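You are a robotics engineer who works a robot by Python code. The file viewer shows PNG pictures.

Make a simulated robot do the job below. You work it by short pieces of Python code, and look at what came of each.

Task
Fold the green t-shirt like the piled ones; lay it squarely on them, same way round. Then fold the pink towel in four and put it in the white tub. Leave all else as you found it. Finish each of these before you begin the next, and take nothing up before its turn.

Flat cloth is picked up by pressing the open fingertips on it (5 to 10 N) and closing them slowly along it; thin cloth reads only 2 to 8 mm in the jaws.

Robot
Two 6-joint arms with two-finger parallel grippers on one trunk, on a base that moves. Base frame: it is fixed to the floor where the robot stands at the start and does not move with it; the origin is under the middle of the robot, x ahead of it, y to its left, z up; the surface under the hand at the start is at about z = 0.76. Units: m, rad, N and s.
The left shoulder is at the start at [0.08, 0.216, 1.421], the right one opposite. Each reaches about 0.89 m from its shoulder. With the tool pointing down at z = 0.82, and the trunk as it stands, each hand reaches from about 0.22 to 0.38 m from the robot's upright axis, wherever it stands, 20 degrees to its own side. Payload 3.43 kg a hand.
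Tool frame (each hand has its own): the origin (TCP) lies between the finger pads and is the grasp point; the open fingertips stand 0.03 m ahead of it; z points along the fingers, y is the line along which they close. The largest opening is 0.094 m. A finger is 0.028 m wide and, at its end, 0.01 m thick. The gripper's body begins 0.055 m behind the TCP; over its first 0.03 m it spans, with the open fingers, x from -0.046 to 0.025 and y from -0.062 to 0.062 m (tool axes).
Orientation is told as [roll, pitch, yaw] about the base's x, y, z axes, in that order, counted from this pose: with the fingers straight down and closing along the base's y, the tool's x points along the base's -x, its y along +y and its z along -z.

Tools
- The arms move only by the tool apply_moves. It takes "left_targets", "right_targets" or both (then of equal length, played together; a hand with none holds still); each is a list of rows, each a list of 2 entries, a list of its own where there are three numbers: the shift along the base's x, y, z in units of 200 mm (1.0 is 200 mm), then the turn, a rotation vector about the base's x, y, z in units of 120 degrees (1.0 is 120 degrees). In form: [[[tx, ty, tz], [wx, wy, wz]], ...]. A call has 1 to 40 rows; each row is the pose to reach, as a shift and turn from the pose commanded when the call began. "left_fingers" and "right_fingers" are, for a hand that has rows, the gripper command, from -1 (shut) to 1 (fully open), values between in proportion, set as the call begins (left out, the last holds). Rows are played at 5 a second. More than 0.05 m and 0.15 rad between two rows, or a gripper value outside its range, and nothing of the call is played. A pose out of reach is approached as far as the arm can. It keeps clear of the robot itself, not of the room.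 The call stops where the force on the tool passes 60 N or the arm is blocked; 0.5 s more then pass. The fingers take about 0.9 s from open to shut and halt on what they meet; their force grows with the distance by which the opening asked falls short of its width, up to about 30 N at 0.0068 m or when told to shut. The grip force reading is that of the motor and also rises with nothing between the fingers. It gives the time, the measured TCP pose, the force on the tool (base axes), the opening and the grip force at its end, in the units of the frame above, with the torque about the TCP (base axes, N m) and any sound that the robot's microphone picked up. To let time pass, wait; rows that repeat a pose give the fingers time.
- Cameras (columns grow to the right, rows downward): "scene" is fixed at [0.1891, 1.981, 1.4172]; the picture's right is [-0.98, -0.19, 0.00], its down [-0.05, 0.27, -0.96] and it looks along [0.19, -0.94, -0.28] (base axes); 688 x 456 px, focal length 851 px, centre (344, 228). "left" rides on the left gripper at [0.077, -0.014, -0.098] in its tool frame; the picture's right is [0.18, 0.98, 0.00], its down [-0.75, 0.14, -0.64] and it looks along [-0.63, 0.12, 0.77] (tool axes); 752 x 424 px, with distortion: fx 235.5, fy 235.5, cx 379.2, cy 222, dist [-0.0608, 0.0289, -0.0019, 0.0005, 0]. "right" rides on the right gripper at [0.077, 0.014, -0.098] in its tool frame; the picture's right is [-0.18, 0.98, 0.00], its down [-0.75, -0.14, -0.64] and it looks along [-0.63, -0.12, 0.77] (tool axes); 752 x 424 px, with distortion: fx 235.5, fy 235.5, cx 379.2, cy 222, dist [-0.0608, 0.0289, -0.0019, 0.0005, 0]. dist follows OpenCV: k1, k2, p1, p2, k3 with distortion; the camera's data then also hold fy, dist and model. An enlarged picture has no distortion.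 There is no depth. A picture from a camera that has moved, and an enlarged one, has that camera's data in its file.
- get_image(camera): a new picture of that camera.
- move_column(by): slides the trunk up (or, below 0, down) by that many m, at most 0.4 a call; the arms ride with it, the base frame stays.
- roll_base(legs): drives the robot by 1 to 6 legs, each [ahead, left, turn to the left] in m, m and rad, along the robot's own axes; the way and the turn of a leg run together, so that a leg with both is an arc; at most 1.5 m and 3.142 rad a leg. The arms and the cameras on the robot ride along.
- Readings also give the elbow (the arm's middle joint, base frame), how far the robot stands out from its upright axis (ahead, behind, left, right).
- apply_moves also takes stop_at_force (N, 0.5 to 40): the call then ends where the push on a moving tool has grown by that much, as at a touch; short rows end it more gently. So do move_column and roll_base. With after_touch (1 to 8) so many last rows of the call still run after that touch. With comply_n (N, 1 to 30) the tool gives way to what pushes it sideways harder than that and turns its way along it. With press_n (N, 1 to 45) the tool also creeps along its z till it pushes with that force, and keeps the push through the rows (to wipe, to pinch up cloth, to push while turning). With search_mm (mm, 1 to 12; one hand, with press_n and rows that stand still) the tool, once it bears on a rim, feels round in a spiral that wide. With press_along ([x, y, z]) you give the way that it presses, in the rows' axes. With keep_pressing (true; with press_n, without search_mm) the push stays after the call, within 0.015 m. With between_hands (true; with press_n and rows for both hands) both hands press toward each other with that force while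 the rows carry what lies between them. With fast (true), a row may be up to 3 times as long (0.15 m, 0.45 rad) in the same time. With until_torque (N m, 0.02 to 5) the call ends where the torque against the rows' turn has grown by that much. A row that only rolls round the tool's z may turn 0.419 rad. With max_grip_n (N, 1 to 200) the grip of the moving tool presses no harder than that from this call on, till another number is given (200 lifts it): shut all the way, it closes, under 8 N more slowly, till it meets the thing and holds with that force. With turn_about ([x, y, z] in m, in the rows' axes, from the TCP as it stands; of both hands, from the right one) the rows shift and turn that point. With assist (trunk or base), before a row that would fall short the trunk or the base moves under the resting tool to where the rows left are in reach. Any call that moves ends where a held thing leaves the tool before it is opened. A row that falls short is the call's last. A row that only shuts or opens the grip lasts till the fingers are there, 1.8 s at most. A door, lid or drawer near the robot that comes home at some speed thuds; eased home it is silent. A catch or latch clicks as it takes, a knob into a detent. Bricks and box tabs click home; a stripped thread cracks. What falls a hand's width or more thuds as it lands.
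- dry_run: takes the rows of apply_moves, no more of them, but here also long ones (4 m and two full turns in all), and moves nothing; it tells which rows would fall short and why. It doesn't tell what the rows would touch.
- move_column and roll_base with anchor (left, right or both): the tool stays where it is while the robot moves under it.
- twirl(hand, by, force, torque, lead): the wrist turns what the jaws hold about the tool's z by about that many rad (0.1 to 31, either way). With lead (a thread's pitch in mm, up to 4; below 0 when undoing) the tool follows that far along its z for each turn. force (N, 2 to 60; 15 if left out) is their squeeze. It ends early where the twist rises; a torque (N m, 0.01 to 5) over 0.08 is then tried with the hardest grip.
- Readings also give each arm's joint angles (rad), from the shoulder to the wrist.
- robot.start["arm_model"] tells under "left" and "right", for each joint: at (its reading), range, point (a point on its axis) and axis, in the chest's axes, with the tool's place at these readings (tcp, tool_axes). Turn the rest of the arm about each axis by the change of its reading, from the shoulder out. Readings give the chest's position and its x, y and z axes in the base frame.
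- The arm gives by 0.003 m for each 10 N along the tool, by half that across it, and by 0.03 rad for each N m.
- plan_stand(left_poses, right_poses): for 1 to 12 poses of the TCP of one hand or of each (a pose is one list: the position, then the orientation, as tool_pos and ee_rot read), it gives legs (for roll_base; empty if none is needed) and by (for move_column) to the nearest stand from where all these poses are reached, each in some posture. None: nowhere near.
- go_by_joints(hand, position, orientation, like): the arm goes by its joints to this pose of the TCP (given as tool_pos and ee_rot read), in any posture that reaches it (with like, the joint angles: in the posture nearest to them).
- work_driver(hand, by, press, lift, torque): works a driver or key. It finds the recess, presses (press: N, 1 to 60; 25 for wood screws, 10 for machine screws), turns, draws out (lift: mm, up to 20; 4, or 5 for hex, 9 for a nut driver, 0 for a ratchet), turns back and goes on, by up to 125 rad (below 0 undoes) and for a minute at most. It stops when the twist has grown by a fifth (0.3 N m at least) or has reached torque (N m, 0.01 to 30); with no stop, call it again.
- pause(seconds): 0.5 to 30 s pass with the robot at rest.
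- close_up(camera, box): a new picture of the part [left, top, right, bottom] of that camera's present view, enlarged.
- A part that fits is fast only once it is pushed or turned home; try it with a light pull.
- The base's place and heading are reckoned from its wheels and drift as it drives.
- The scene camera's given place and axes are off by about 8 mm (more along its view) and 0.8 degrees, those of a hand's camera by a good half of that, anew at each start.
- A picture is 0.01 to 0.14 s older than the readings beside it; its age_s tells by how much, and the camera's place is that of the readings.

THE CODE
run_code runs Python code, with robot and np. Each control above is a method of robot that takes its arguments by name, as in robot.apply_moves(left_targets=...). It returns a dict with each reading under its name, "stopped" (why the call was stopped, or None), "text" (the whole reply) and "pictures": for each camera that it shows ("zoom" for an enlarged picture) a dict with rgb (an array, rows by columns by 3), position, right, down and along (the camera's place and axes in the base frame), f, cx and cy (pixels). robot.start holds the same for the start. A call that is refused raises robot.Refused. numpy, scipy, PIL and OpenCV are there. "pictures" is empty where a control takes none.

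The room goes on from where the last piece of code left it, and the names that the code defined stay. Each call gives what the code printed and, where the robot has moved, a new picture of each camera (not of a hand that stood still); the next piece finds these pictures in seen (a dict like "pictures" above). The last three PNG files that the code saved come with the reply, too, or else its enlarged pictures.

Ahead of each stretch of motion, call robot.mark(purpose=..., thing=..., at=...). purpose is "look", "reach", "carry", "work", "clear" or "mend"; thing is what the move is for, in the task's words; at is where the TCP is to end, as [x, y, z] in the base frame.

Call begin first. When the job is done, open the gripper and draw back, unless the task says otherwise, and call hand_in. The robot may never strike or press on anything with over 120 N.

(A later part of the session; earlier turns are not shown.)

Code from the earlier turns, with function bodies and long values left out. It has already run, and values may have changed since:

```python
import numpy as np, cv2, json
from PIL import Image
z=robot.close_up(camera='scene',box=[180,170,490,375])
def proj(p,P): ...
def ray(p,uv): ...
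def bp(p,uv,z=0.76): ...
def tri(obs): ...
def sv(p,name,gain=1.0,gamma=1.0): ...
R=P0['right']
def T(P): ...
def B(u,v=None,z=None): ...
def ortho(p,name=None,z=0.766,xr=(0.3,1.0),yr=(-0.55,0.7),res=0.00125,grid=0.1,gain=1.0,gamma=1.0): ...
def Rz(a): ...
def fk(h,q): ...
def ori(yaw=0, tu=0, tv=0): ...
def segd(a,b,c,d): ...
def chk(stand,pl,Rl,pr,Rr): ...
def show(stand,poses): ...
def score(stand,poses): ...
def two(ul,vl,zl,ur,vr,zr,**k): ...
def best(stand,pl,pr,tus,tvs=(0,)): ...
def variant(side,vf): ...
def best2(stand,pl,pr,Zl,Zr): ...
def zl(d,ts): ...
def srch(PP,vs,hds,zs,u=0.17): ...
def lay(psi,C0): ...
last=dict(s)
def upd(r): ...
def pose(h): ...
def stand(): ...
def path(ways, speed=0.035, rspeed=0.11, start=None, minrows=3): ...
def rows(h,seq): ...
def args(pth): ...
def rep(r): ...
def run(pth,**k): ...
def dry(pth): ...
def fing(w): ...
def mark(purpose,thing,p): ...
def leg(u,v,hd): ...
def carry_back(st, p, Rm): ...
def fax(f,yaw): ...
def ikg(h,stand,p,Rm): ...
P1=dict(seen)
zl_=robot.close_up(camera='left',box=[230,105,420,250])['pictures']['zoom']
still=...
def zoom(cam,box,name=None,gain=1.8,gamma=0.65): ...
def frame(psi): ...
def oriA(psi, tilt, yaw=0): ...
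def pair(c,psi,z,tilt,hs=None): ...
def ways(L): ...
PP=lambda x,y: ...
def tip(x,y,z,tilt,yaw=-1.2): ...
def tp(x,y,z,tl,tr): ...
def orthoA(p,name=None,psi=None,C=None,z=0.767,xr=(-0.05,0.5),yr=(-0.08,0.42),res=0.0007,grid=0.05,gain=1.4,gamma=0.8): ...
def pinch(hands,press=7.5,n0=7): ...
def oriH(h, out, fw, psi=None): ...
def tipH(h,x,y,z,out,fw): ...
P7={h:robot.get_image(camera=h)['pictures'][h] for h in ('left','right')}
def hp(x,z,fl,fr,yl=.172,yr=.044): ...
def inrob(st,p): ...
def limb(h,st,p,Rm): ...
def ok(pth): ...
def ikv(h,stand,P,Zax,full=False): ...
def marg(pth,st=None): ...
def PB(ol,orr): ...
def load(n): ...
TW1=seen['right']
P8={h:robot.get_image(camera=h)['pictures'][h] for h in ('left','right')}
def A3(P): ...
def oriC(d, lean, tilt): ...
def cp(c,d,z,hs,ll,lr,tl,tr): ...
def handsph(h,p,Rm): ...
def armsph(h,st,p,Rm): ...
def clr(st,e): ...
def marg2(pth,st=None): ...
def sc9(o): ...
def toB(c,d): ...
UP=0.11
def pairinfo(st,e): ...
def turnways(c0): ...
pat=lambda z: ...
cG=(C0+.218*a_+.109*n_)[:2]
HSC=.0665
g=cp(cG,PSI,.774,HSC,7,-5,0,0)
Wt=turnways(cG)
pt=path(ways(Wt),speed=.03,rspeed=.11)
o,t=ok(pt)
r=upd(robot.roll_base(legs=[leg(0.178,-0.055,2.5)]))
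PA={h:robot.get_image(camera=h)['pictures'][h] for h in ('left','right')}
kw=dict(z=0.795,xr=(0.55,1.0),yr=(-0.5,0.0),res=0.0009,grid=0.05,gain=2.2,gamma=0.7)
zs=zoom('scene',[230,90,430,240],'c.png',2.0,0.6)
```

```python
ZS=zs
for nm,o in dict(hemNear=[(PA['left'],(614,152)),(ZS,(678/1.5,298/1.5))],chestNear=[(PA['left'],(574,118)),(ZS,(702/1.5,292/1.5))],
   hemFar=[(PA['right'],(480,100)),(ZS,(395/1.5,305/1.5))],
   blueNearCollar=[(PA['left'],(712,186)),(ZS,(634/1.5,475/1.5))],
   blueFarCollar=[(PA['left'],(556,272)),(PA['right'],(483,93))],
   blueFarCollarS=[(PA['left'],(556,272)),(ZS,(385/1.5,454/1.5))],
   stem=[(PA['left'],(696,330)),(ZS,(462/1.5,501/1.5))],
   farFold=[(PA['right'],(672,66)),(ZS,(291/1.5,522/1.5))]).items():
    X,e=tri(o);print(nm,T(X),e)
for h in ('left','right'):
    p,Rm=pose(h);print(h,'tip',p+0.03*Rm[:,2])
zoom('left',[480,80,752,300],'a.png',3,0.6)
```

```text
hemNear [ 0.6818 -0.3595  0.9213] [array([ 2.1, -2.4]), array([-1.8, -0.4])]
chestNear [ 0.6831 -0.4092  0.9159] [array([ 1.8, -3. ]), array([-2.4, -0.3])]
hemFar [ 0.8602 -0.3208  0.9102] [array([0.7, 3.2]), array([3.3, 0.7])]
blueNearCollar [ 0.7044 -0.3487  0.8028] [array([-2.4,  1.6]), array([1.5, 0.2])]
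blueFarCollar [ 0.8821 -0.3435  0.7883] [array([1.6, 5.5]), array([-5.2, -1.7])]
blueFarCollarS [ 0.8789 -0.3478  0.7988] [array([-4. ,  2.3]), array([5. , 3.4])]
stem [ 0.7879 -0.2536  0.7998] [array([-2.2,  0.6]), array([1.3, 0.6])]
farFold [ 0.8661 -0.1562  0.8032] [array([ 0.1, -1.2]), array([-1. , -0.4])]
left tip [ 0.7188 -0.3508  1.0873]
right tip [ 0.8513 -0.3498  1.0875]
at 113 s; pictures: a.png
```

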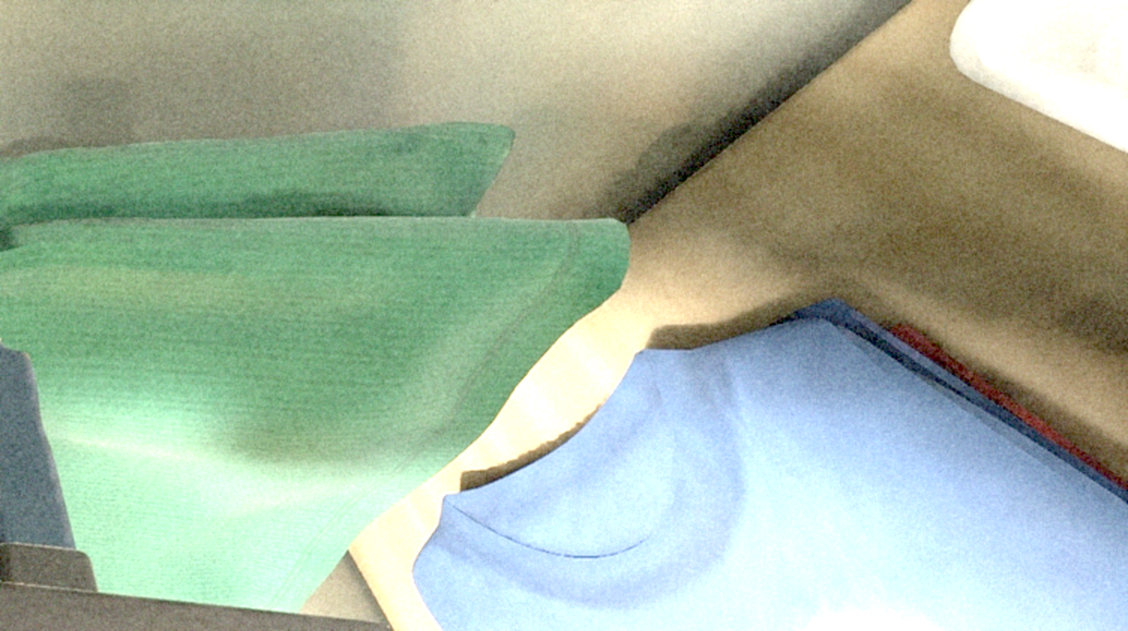

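```python
mark('carry','green t-shirt',cp((.783,-.17),92.5,.82,HSC,12,3,68,14)[1][0])
r=upd(robot.move_column(by=-0.104));rep(r)
layways=[cp((.805,-.343),91.5,.979,HSC,12,2,80,28),cp((.799,-.29),92.5,.926,HSC,12,2,78,27),cp((.791,-.228),92.5,.868,HSC,12,3,74,23),cp((.783,-.171),92.5,.821,HSC,12,5,68,19)]
pl2=path(ways(layways),speed=.018);marg2(pl2);o,t=ok(pl2);print(len(pl2['left']),t)
if o:
    r=run(pl2)
    PA={h:robot.get_image(camera=h)['pictures'][h] for h in ('left','right')}
    kw=dict(z=0.815,xr=(0.6,1.0),yr=(-0.45,-0.05),res=0.0007,grid=0.05,gain=2.2,gamma=0.7)
    Image.fromarray(np.hstack([ortho(PA['left'],**kw),ortho(PA['right'],**kw)])).save('a.png');zs=zoom('scene',[250,150,400,250],'c.png',2.0,0.6)
```

```text
stopped None t 114.8
left [ 0.7133 -0.3244  0.9879] z-axis [ 0.21 -0.96 -0.17] y-axis [ 0.    0.18 -0.98] F [5.1, -2.3, 1.9] w 0.0064 g 21.4
right [ 0.8506 -0.3389  1.0096] z-axis [ 0.04 -0.46 -0.89] y-axis [-0.01  0.89 -0.46] F [-1.0, 0.4, -0.2] w 0.0062 g 23.7
stand [ 0.179 -0.067  2.954  1.35 ]
Lreach 0.069@14 Lwp 1.012@16 Lyaw 0.433@0 Rreach 0.022@16 Rwp 0.125@0 Ryaw 0.785@16 gap 0.030@16 wall 0.024@1 low 0.794@16 of 17
17 every row is in reach
stopped None t 118.7
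left [ 0.709  -0.147   0.8318] z-axis [ 0.25 -0.9  -0.36] y-axis [-0.01  0.37 -0.93] F [2.5, -2.9, -0.4] w 0.0064 g 20.7
right [ 0.8463 -0.1589  0.8493] z-axis [ 0.1  -0.32 -0.94] y-axis [-0.04  0.94 -0.33] F [-1.2, -1.9, 2.8] w 0.0062 g 23.8
stand [ 0.179 -0.067  2.954  1.35 ]
["left joints allow a turn about the tool's z of: [2.793, -2.967]", "right joints allow a turn about the tool's z of: [2.618, -3.316]"]
at 119 s; pictures: scene, right, left, a.png, c.png
```

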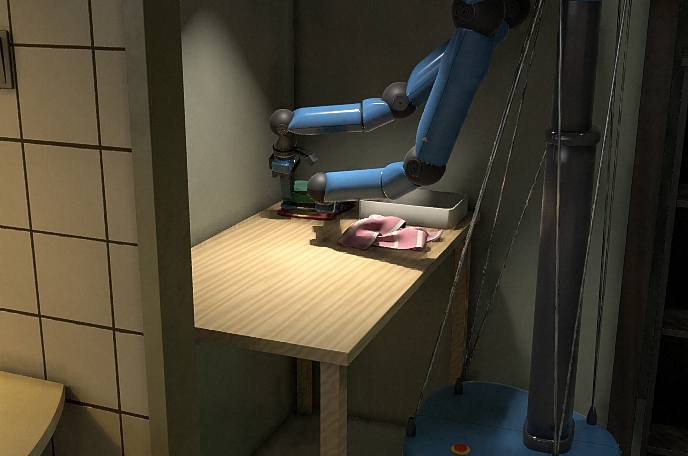

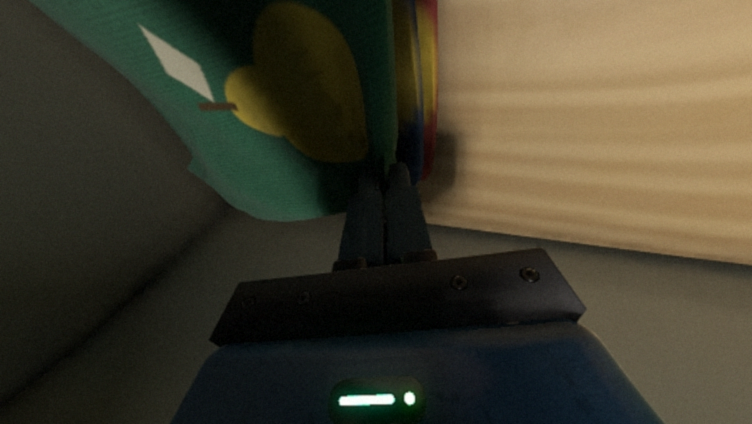

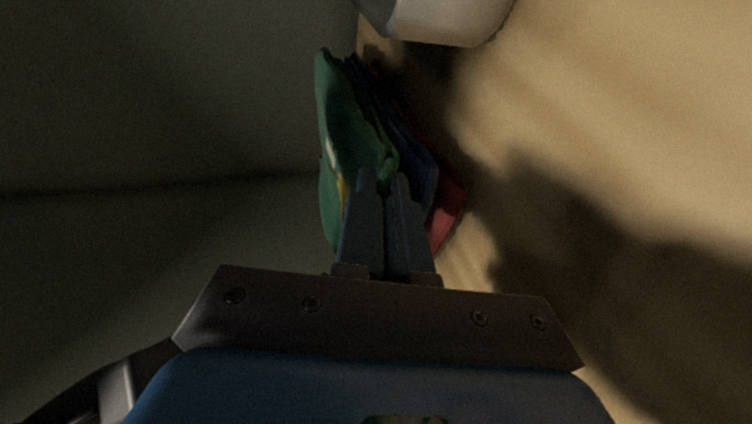

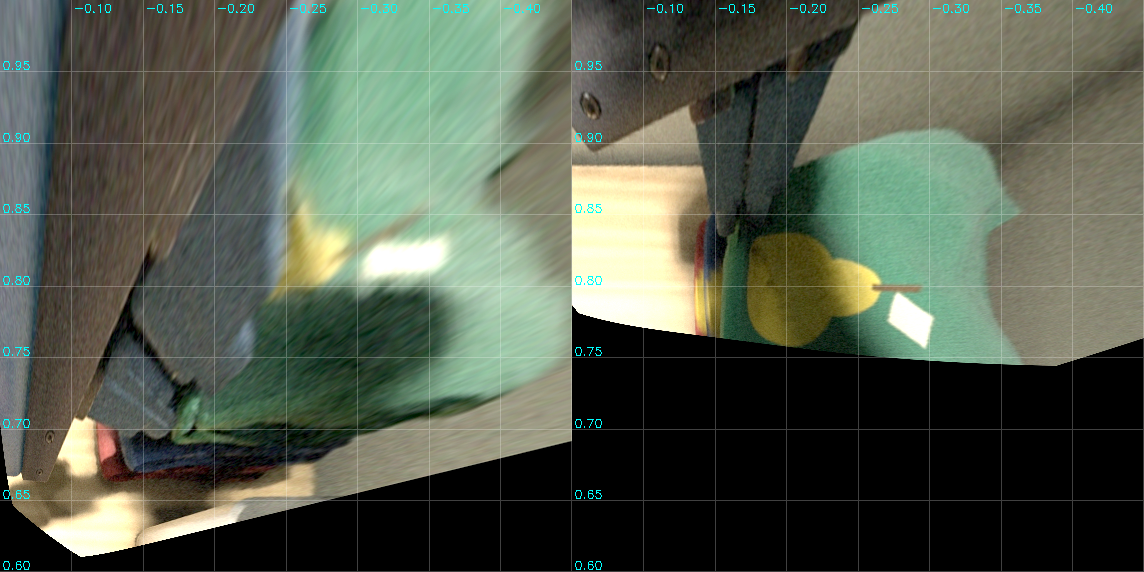

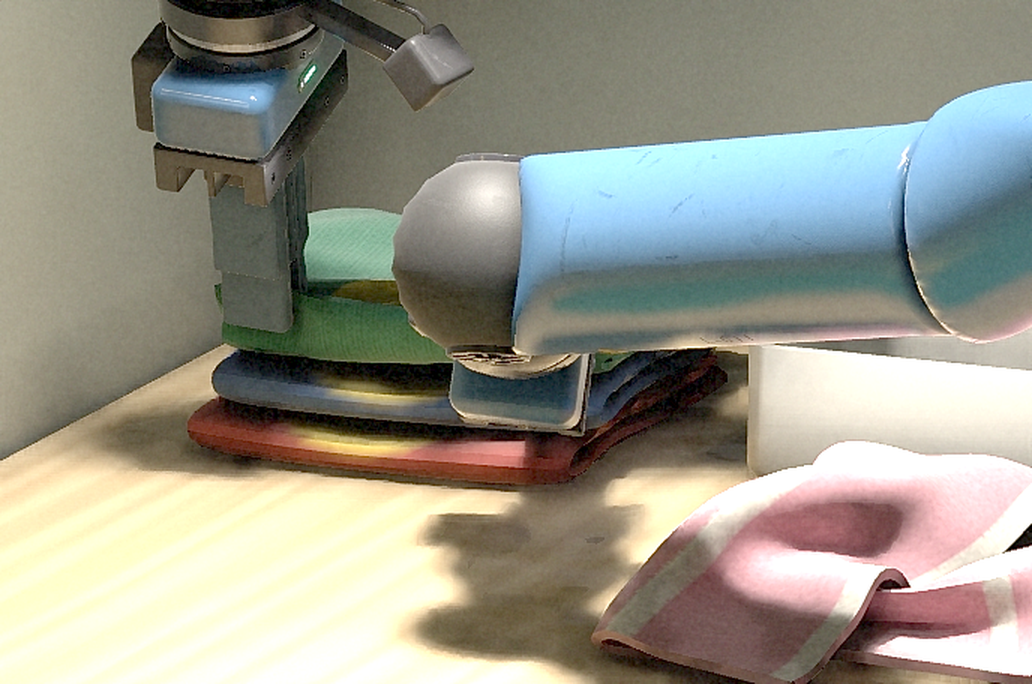

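```python
ZL=zoom('left',[270,20,510,260],None)
im=(np.clip(ZL['rgb']/255*3,0,1)**0.6*255).astype(np.uint8);Image.fromarray(np.rot90(im,-1)).resize((int(im.shape[0]*2),int(im.shape[1]*2)),Image.LANCZOS).save('a.png')
ZR=zoom('right',[100,0,480,240],'b.png',3,0.6)
# side view on the plane u=0.70
def side(p,u0,name=None,vr=(-0.42,-0.08),zr=(0.74,0.9),res=0.0004,gain=3):
    vs=np.arange(vr[1],vr[0],-res);zz=np.arange(zr[1],zr[0],-res);Zg,Vg=np.meshgrid(zz,vs,indexing='ij')
    uv=np.nan_to_num(proj(p,B(np.full_like(Vg,u0),Vg,Zg)),nan=-9).astype(np.float32)
    im=cv2.remap(p['rgb'],uv[...,0],uv[...,1],cv2.INTER_CUBIC);im=(np.clip(im/255*gain,0,1)**0.6*255).astype(np.uint8)
    for v in np.arange(np.ceil(vr[0]/.05)*.05,vr[1],.05): c=int((vr[1]-v)/res);cv2.line(im,(c,0),(c,im.shape[0]),(255,255,255),1);cv2.putText(im,'%.2f'%v,(c,12),0,.4,(255,0,0),1)
    for z_ in np.arange(zr[0],zr[1],.02): c=int((zr[1]-z_)/res);cv2.line(im,(0,c),(im.shape[1],c),(255,255,255),1);cv2.putText(im,'%.2f'%z_,(0,c),0,.4,(255,0,0),1)
    if name:Image.fromarray(im).save(name)
    return im
side(ZL,0.70,'c.png')
```

```text
at 119 s; pictures: a.png, b.png, c.png
```

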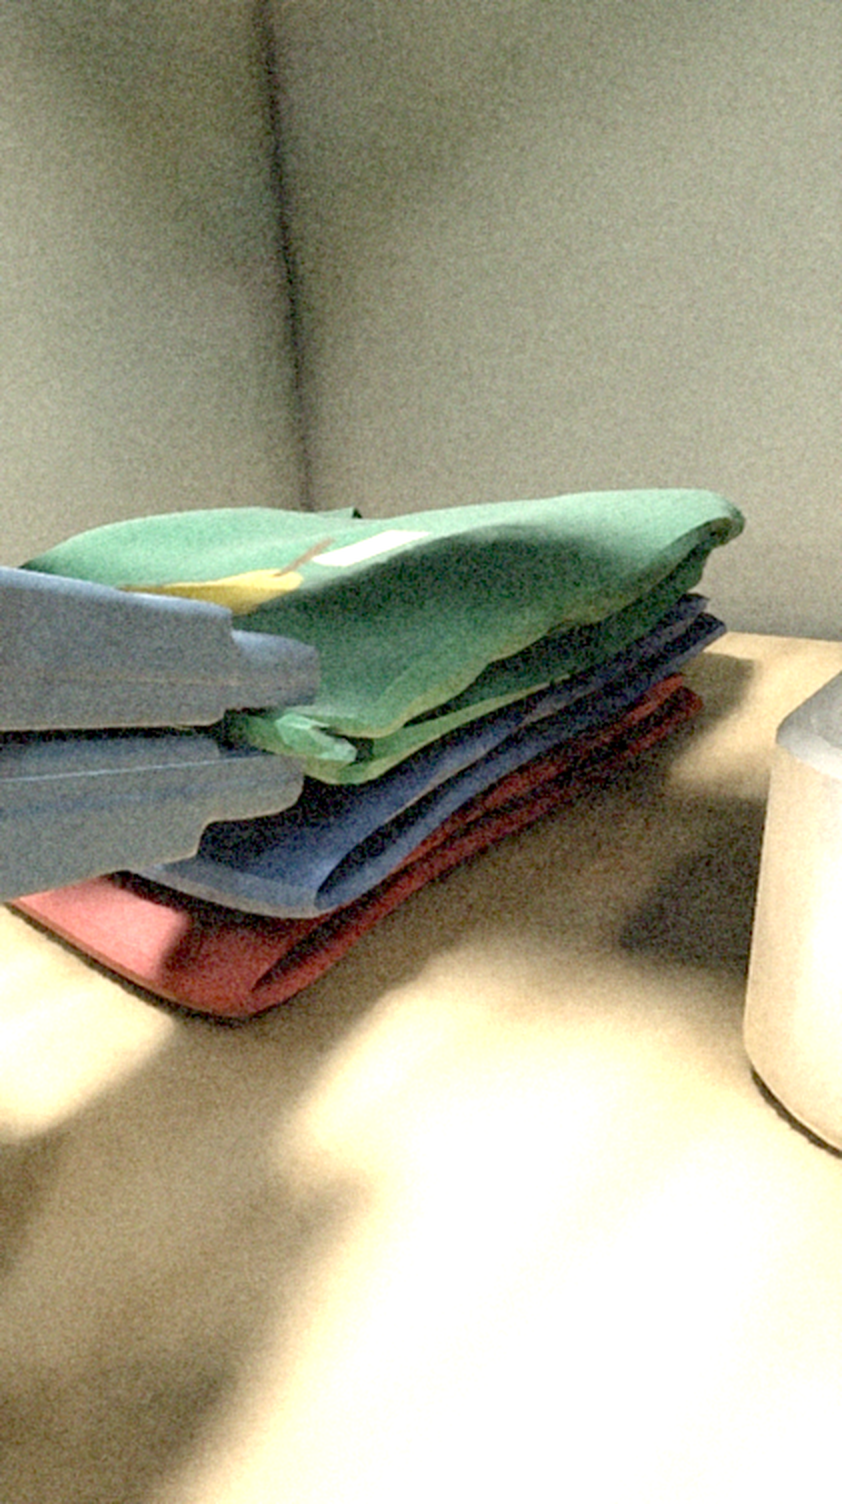

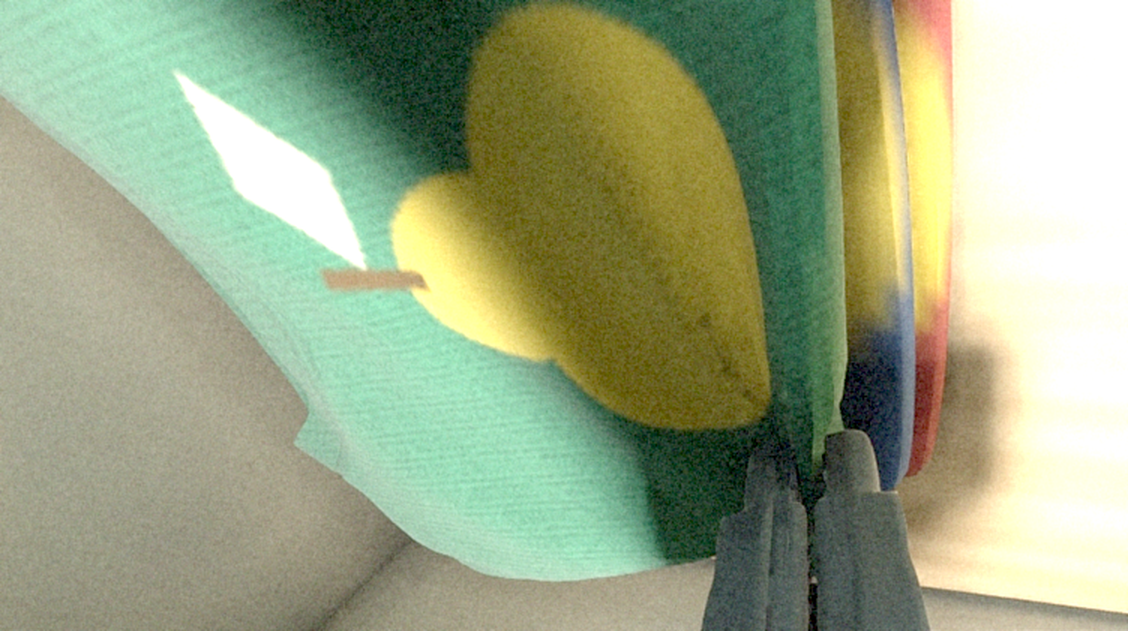

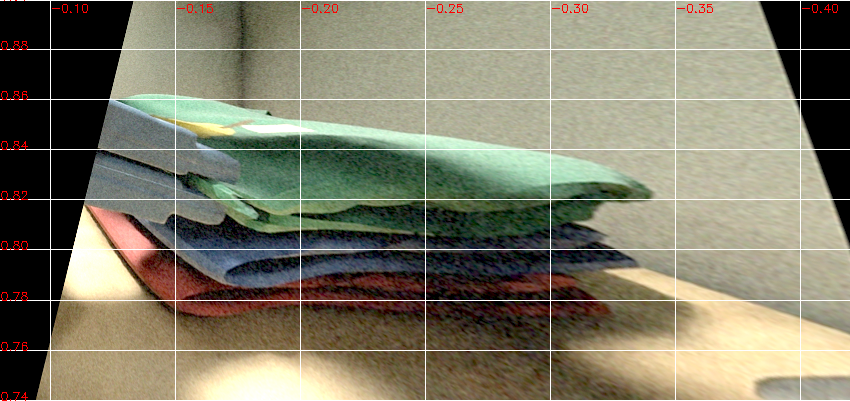

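```python
mark('clear','green t-shirt',[.80,-.08,.93])
r=upd(robot.apply_moves(left_targets=still(3),right_targets=still(3),left_fingers=fing(0.024),right_fingers=fing(0.024),max_grip_n=200));rep(r)
def tipP(p,Rm): return (np.array(p)-0.03*Rm[:,2],Rm)
W=[(tipP((.708,-.135,.831),oriC(92.5,12,66)),tipP((.848,-.157,.848),oriC(92.5,5,17))),
   (tipP((.685,-.08,.865),oriC(92,12,52)),tipP((.835,-.13,.885),oriC(92,6,14))),
   (tipP((.62,.03,.92),oriC(90,12,25)),tipP((.78,-.12,.93),oriC(90,8,18)))]
pth=path(ways(W),speed=.025);marg2(pth);o,t=ok(pth);print(t)
if o:
    r=run(pth)
    PA={h:robot.get_image(camera=h)['pictures'][h] for h in ('left','right')}
    kw=dict(z=0.825,xr=(0.6,1.0),yr=(-0.45,-0.05),res=0.0007,grid=0.05,gain=2.0,gamma=0.7)
    Image.fromarray(np.hstack([ortho(PA['left'],**kw),ortho(PA['right'],**kw)])).save('a.png');zs=zoom('scene',[260,160,380,240],'c.png',2.0,0.6)
```

```text
stopped None t 124.6
left [ 0.7094 -0.1478  0.8317] z-axis [ 0.25 -0.9  -0.36] y-axis [-0.01  0.37 -0.93] F [4.0, -3.0, 2.2] w 0.0241 g 0.0
right [ 0.8464 -0.1582  0.8489] z-axis [ 0.1  -0.32 -0.94] y-axis [-0.04  0.94 -0.33] F [-0.2, -1.1, 0.3] w 0.0241 g 0.1
stand [ 0.179 -0.067  2.954  1.35 ]
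['left_mean force: [3.75, -3.08, 2.12]', 'right_mean force: [-0.21, -1.12, 0.56]', "left joints allow a turn about the tool's z of: [2.793, -2.967]", "right joints allow a turn about the tool's z of: [2.618, -3.316]"]
Lreach 0.074@0 Lwp 0.155@11 Lyaw 0.758@0 Rreach 0.026@0 Rwp 0.055@11 Ryaw 0.658@11 gap 0.039@0 wall 0.052@0 low 0.796@0 of 12
every row is in reach
stopped None t 128.1
left [0.6131 0.0432 0.9462] z-axis [ 0.2  -0.41 -0.89] y-axis [-0.    0.91 -0.42] F [4.3, -0.6, -0.7] w 0.0244 g 0.1
right [ 0.7758 -0.1098  0.9588] z-axis [ 0.14 -0.3  -0.94] y-axis [-0.01  0.95 -0.3 ] F [-0.2, -0.7, -1.7] w 0.0241 g 0.1
stand [ 0.179 -0.067  2.954  1.35 ]
["left joints allow a turn about the tool's z of: [3.316, -2.618]", "right joints allow a turn about the tool's z of: [2.618, -3.142]"]
at 128 s; pictures: scene, right, left, a.png, c.png
```

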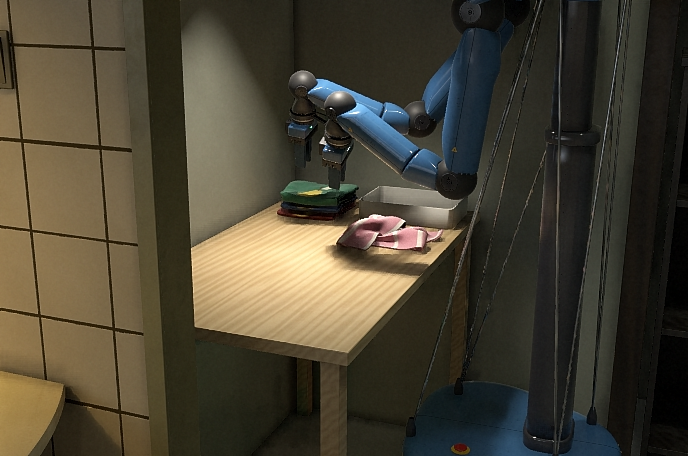

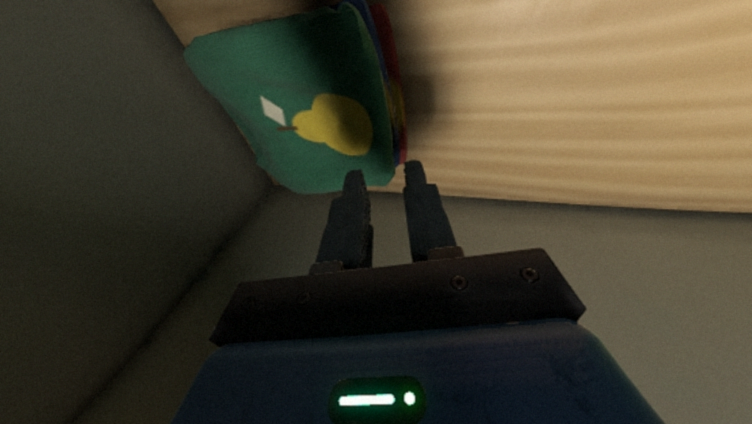

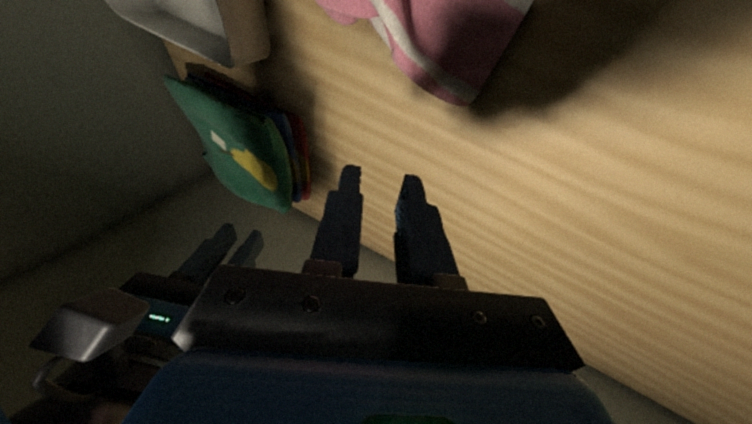

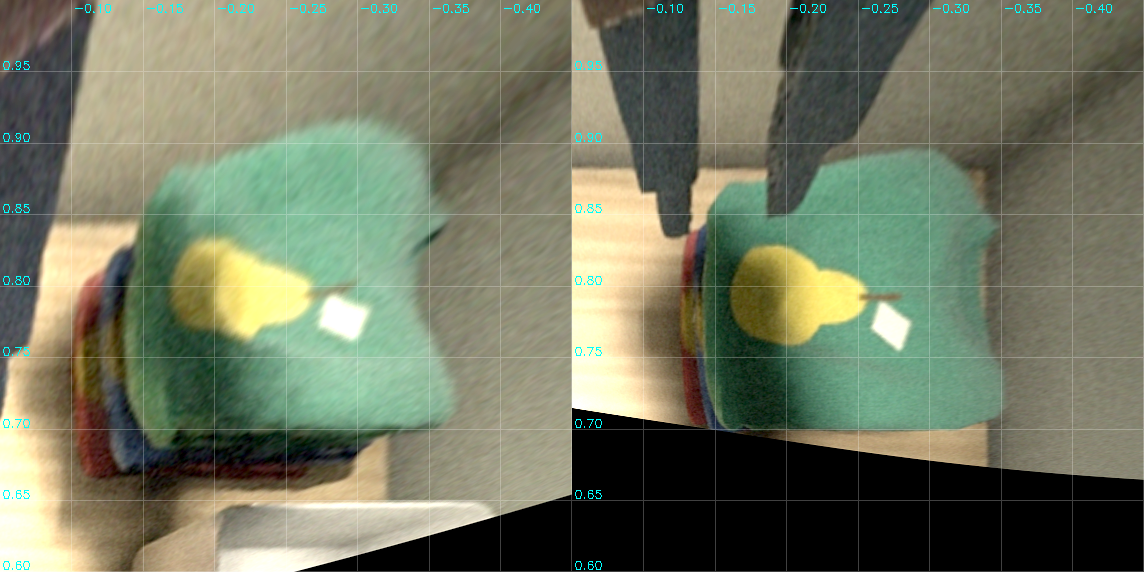

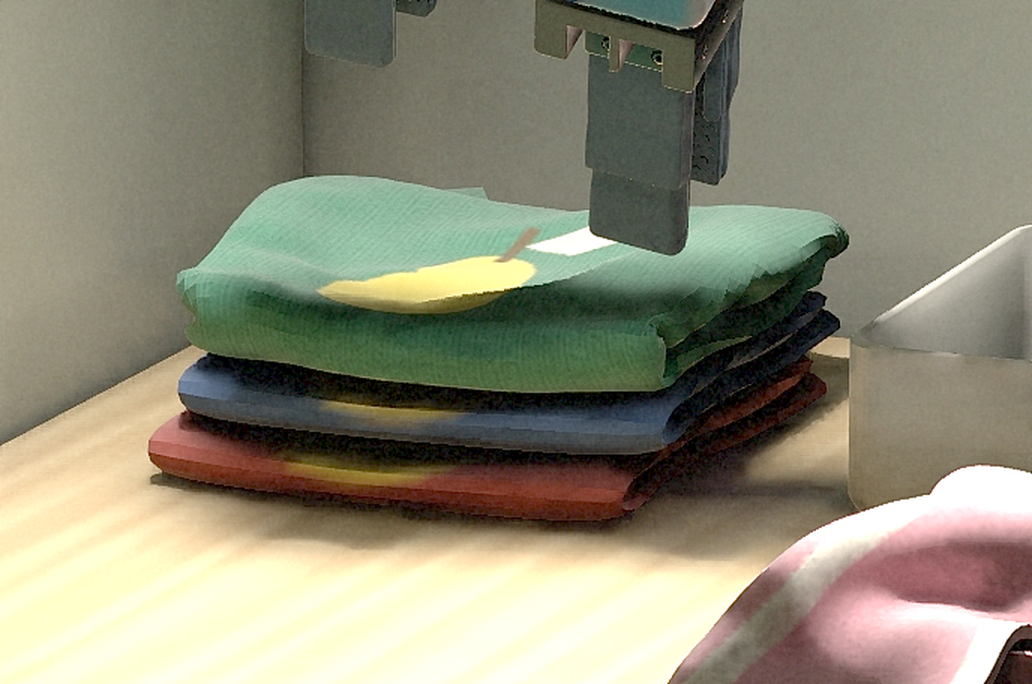

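```python
ZL=zoom('left',[150,50,330,220],'a.png',2.5,0.6);ZR=zoom('right',[165,0,425,205],'b.png',2.5,0.6);ZS=zs
```

```text
at 128 s; pictures: a.png, b.png
```

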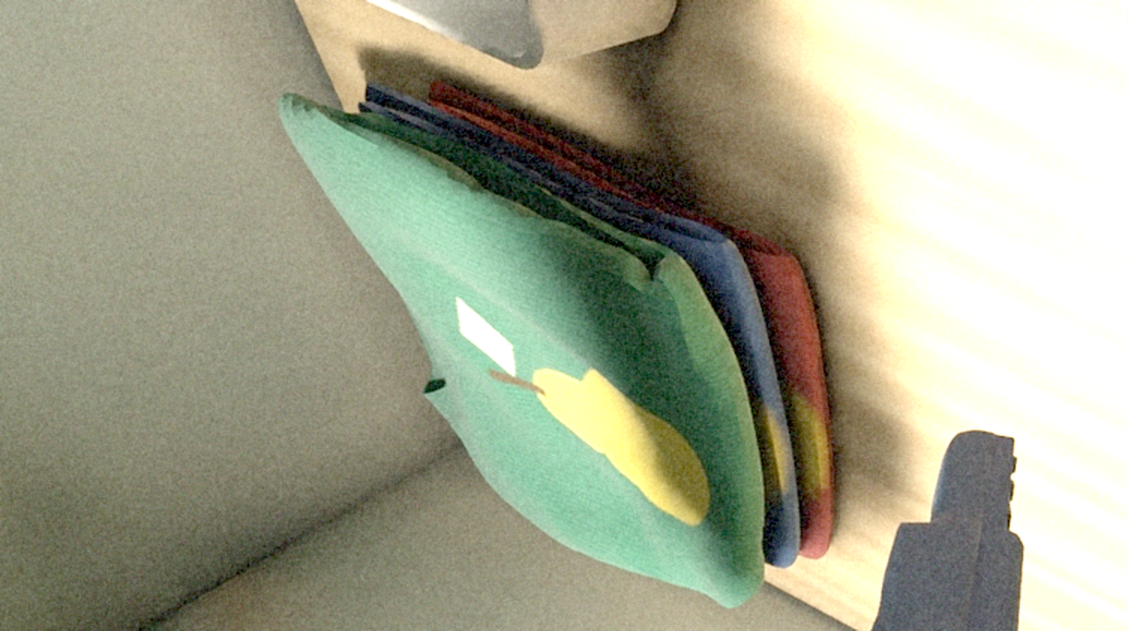

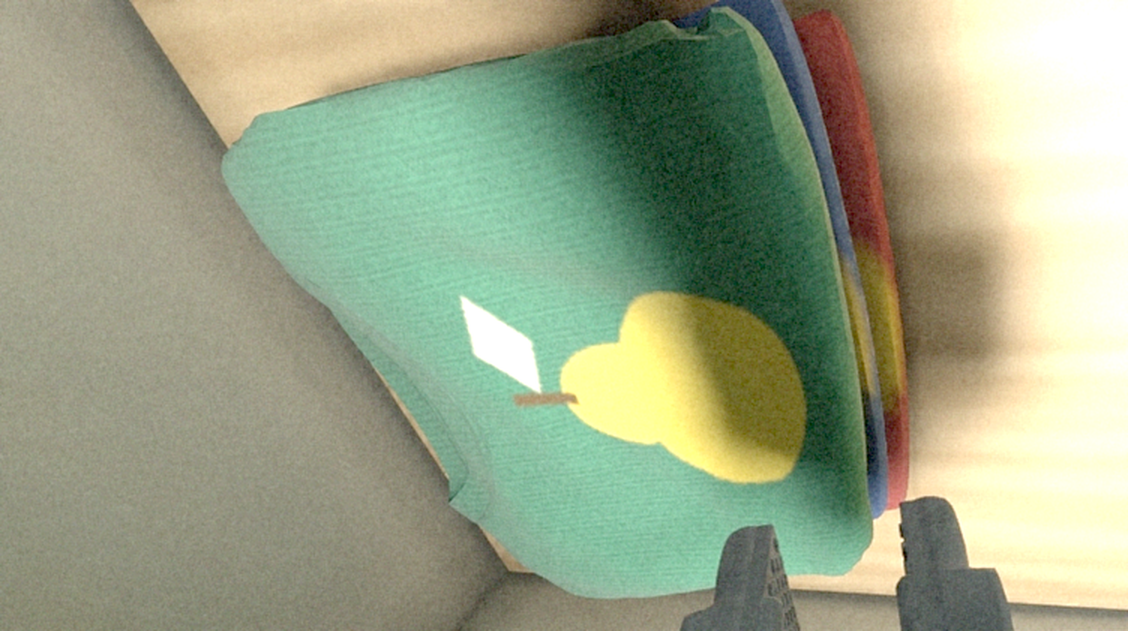

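```python
def t3(**k):
    X,e=tri([({'L':ZL,'R':ZR,'S':ZS}[c],np.array(uv)/1.5) for c,uv in k.items()]);return T(X).round(3),np.abs(e).max()
print('stem tip',t3(L=(492,374),R=(516,400),S=(535,230)))
print('stem base',t3(L=(543,391),R=(577,398),S=(500,260)))
print('leaf low',t3(L=(515,375),R=(541,392),S=(525,245)))
print('leaf top',t3(L=(456,298),R=(460,296)))
print('near shoulder',t3(L=(281,105),R=(224,160),S=(848,238)))
print('far collar tip',t3(L=(425,393),R=(450,503),S=(483,188)))
print('fold near',t3(L=(668,255),R=(718,10),S=(660,322)))
print('fold far',t3(L=(730,606),R=(850,570),S=(182,273)))
print('blue fold far',t3(L=(785,566),R=(878,517),S=(180,385)))
print('blue fold near',t3(L=(730,240),S=(672,435)))
print('blue shoulder',t3(L=(360,104),S=(822,293)))
```

```text
stem tip (array([ 0.785, -0.271,  0.836]), np.float64(7.3))
stem base (array([ 0.788, -0.25 ,  0.83 ]), np.float64(7.4))
leaf low (array([ 0.784, -0.262,  0.833]), np.float64(7.4))
leaf top (array([ 0.75 , -0.272,  0.836]), np.float64(8.7))
near shoulder (array([ 0.705, -0.358,  0.821]), np.float64(16.9))
far collar tip (array([ 0.834, -0.342,  0.832]), np.float64(7.1))
fold near (array([ 0.693, -0.161,  0.832]), np.float64(21.6))
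fold far (array([ 0.859, -0.152,  0.84 ]), np.float64(4.5))
blue fold far (array([ 0.86 , -0.15 ,  0.803]), np.float64(2.6))
blue fold near (array([ 0.69, -0.16,  0.8 ]), np.float64(1.6))
blue shoulder (array([ 0.707, -0.348,  0.803]), np.float64(1.9))
at 128 s; pictures: none, as the robot has not moved
```

```python
kw=dict(z=0.775,xr=(0.3,0.68),yr=(-0.25,0.13),res=0.0007,grid=0.05,gain=1.5,gamma=0.75)
Image.fromarray(np.hstack([ortho(TW1,**kw),ortho(zl_,**kw)])).save('a.png')
sv(TW1,'b.png',1.8,0.65)
zt2=zoom('scene',[330,195,450,270],'c.png',1.6,0.7)
```

```text
at 128 s; pictures: a.png, b.png, c.png
```

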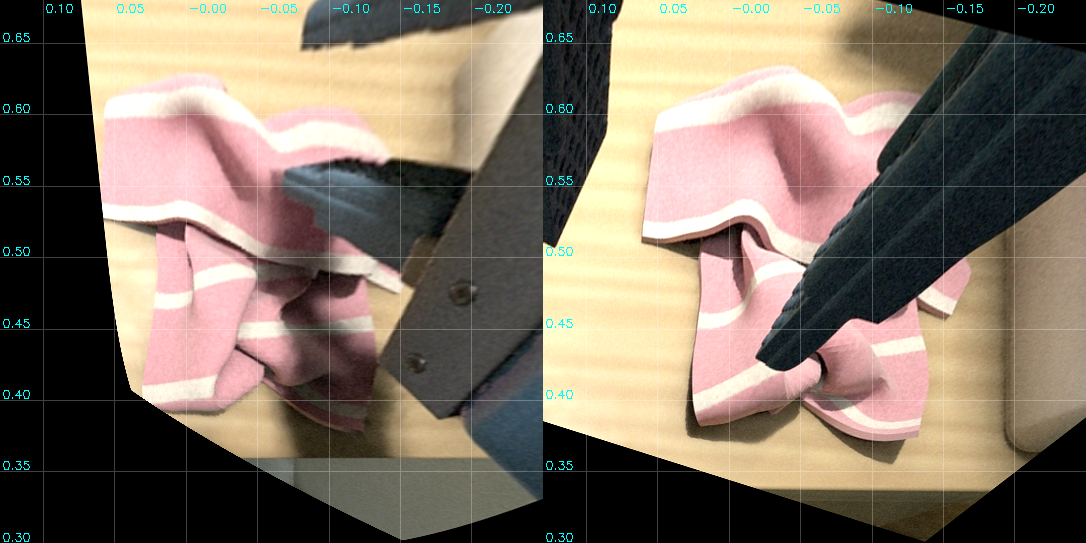

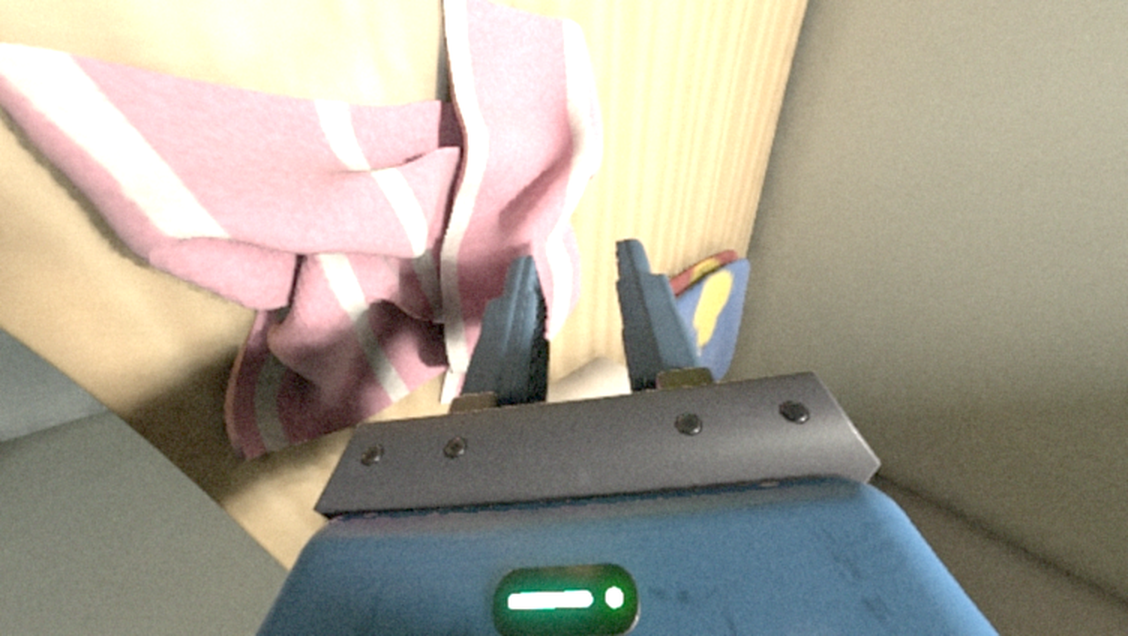

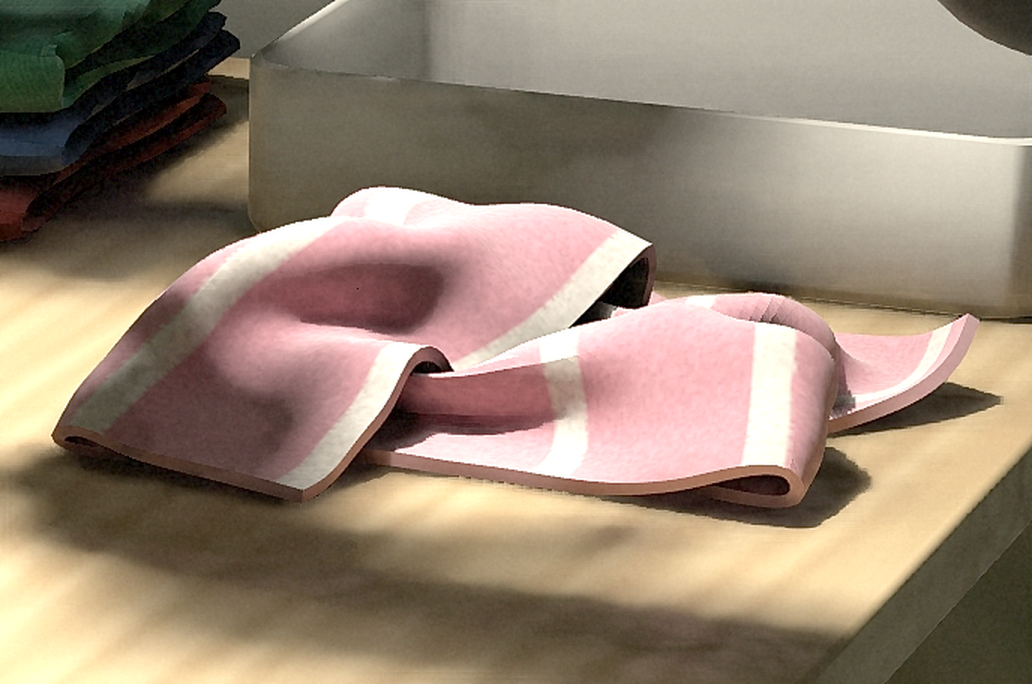

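```python
def crop(p,box,sc=5,gain=1.8):
    im=Image.fromarray((np.clip(p['rgb']/255*gain,0,1)**0.65*255).astype(np.uint8)).crop(box);return np.array(im.resize((im.size[0]*sc,im.size[1]*sc),Image.BICUBIC))
def pad(ims):
    H=max(i.shape[0] for i in ims);return np.hstack([np.pad(i,((0,H-i.shape[0]),(0,6),(0,0))) for i in ims])
Image.fromarray(pad([crop(R,(170,20,320,150),4),crop(P7['right'],(170,130,320,260),4)])).save('a.png')
sv(zl_,'b.png',1.8,0.65)
Image.fromarray(crop(P1['right'],(170,0,420,80),4)).save('c.png')
print('B',[ (T(x[0]),x[1]) for x in [tri([(R,(191.5,57)),(TW1,(295,268)),(P7['right'],(233,244))])]])
print('A',[ (T(x[0]),x[1]) for x in [tri([(R,(379,103)),(P1['left'],(398,190)),(zt2,(302/1.5,490/1.5))])]])
```

```text
B [(array([ 0.4751, -0.1507,  0.774 ]), [array([1.2, 6.1]), array([-1.6,  1.4]), array([-5.9, -0.5])])]
A [(array([0.5261, 0.0628, 0.768 ]), [array([-1.5,  1.7]), array([1.9, 1.4]), array([10. ,  5.2])])]
at 128 s; pictures: a.png, b.png, c.png
```

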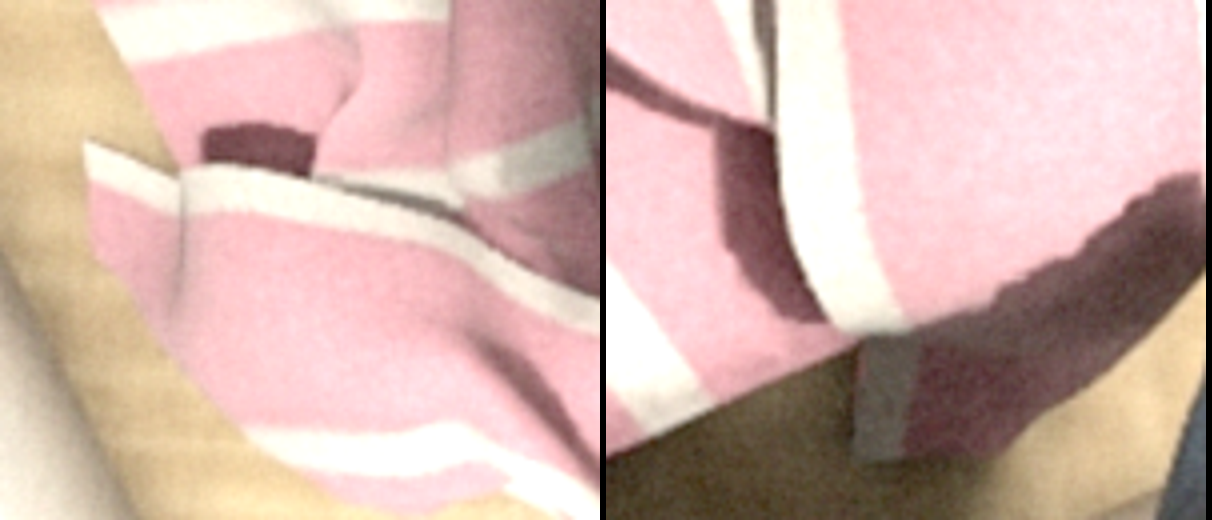

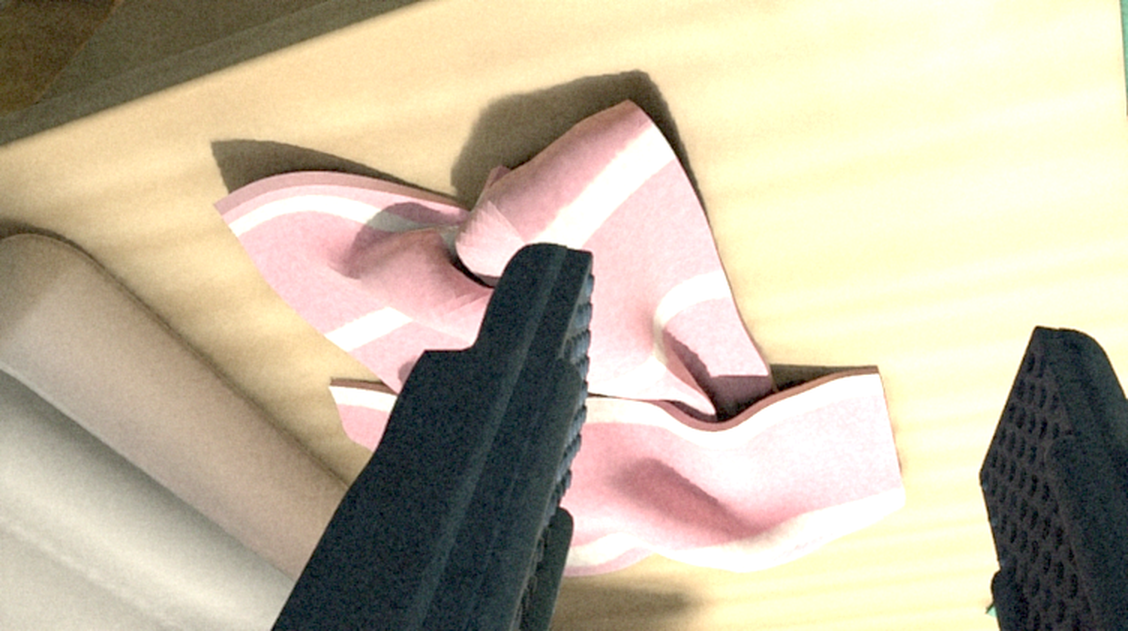

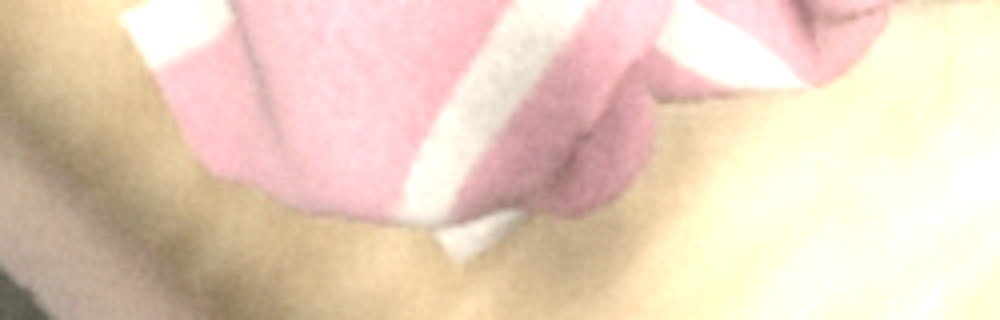

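```python
zt3=zoom('scene',[350,175,480,245],'c.png',1.6,0.7)
kw=dict(z=0.828,xr=(0.3,0.72),yr=(-0.5,-0.13),res=0.0009,grid=0.05,gain=1.5,gamma=0.75)
Image.fromarray(np.hstack([ortho(R,**kw),ortho(P1['right'],**kw),ortho(P1['left'],**kw)])).save('a.png')
Image.fromarray(np.hstack([ortho(z['pictures']['zoom'],**kw),ortho(PA['left'],**kw)])).save('b.png')
```

```text
at 128 s; pictures: c.png, a.png, b.png
```

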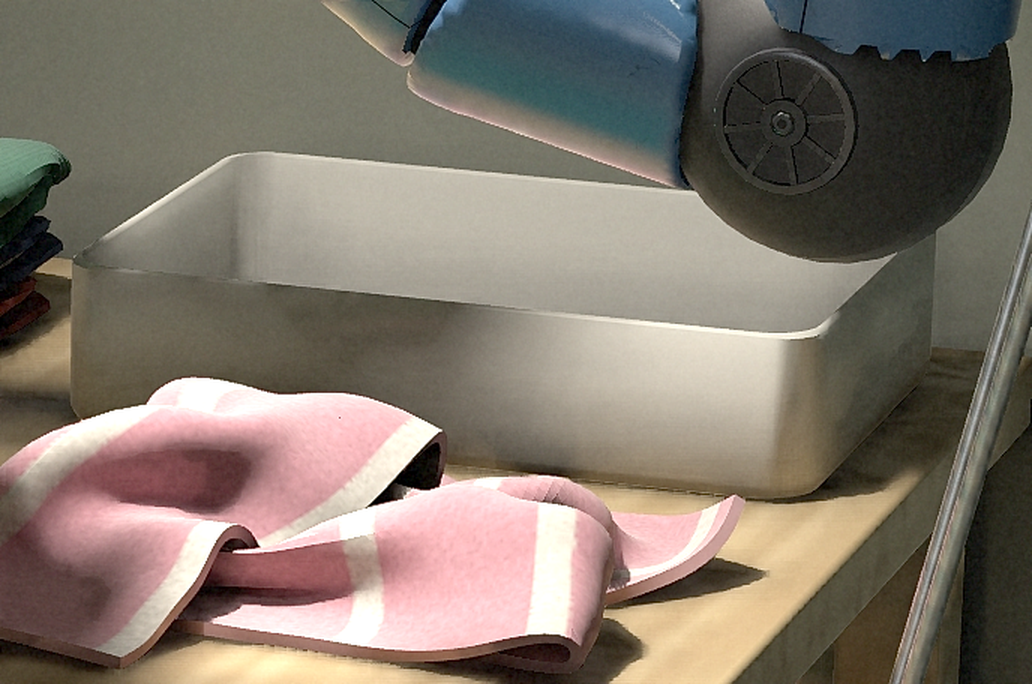

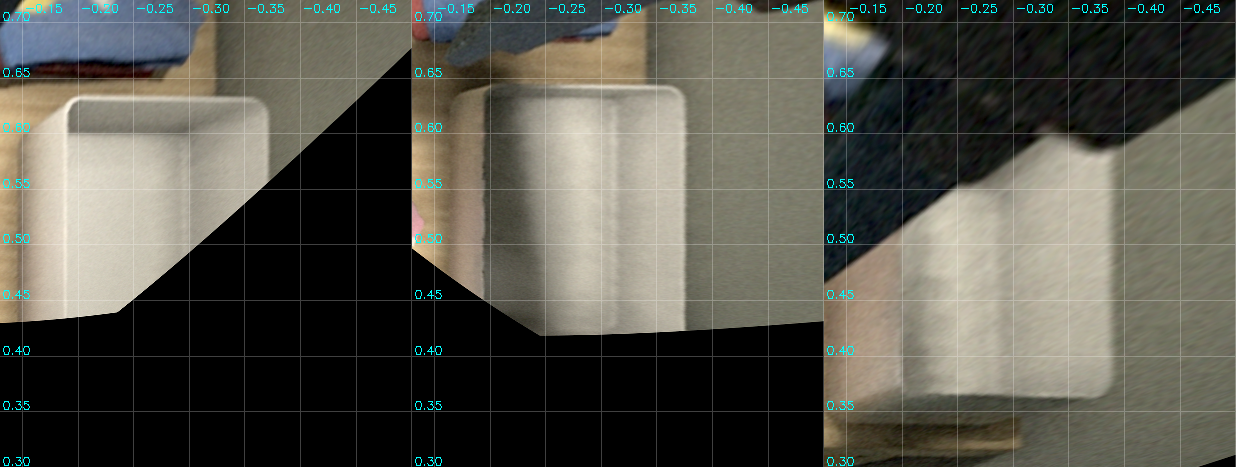

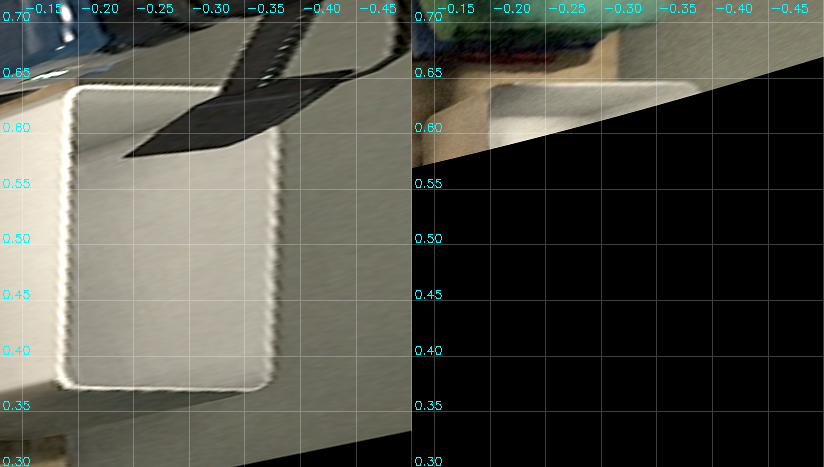

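```python
def oT(h,psi,fw,out=0): return oriH(h,out,fw,psi)
preL=tipP((.532,.05,.815),oT('left',0,6));preR=tipP((.482,-.146,.825),oT('right',0,8))
W=[(tipP((.57,.06,.875),oT('left',40,18)),tipP((.62,-.145,.89),ori(45,0,22))),(preL,preR)]
pth=path(ways([W[-1]]),speed=.03,rspeed=.12);o=marg2(pth)
if o[:,[1,4]].min()<0.03:
    W[0]=(tipP((.575,.06,.87),ori(-45,-8,16)),tipP((.62,-.145,.88),ori(45,0,16)))
    pth=path(ways(W),speed=.03,rspeed=.12);marg2(pth)
o,t=ok(pth);print(t)
if o:
    mark('reach','pink towel',[.48,-.146,.793])
    r=run(pth,left_fingers=fing(.046),right_fingers=fing(.046))
    PB_={h:robot.get_image(camera=h)['pictures'][h] for h in ('left','right')}
    kw=dict(z=0.766,xr=(0.40,0.66),res=0.0005,grid=0.02,gain=1.8,gamma=0.7)
    Image.fromarray(np.hstack([ortho(PB_['left'],yr=(-.08,.14),**kw),ortho(PB_['right'],yr=(-.24,-.02),**kw)])).save('a.png')
```

```text
Lreach 0.273@16 Lwp 0.092@6 Lyaw 0.630@16 Rreach 0.129@0 Rwp 0.040@3 Ryaw 0.471@16 gap 0.076@7 wall 0.050@16 low 0.883@16 of 17
every row is in reach
stopped None t 132.0
left [0.5295 0.0504 0.8455] z-axis [ 0.11 -0.   -0.99] y-axis [0.99 0.   0.11] F [3.3, -0.4, 0.9] w 0.0465 g 0.1
right [ 0.4775 -0.1464  0.8543] z-axis [ 0.15  0.   -0.99] y-axis [-0.99  0.01 -0.15] F [1.3, -1.3, -0.2] w 0.0462 g 0.0
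stand [ 0.179 -0.067  2.954  1.35 ]
["left joints allow a turn about the tool's z of: [1.745, -4.189]", "right joints allow a turn about the tool's z of: [3.84, -1.92]"]
at 132 s; pictures: scene, right, left, a.png
```

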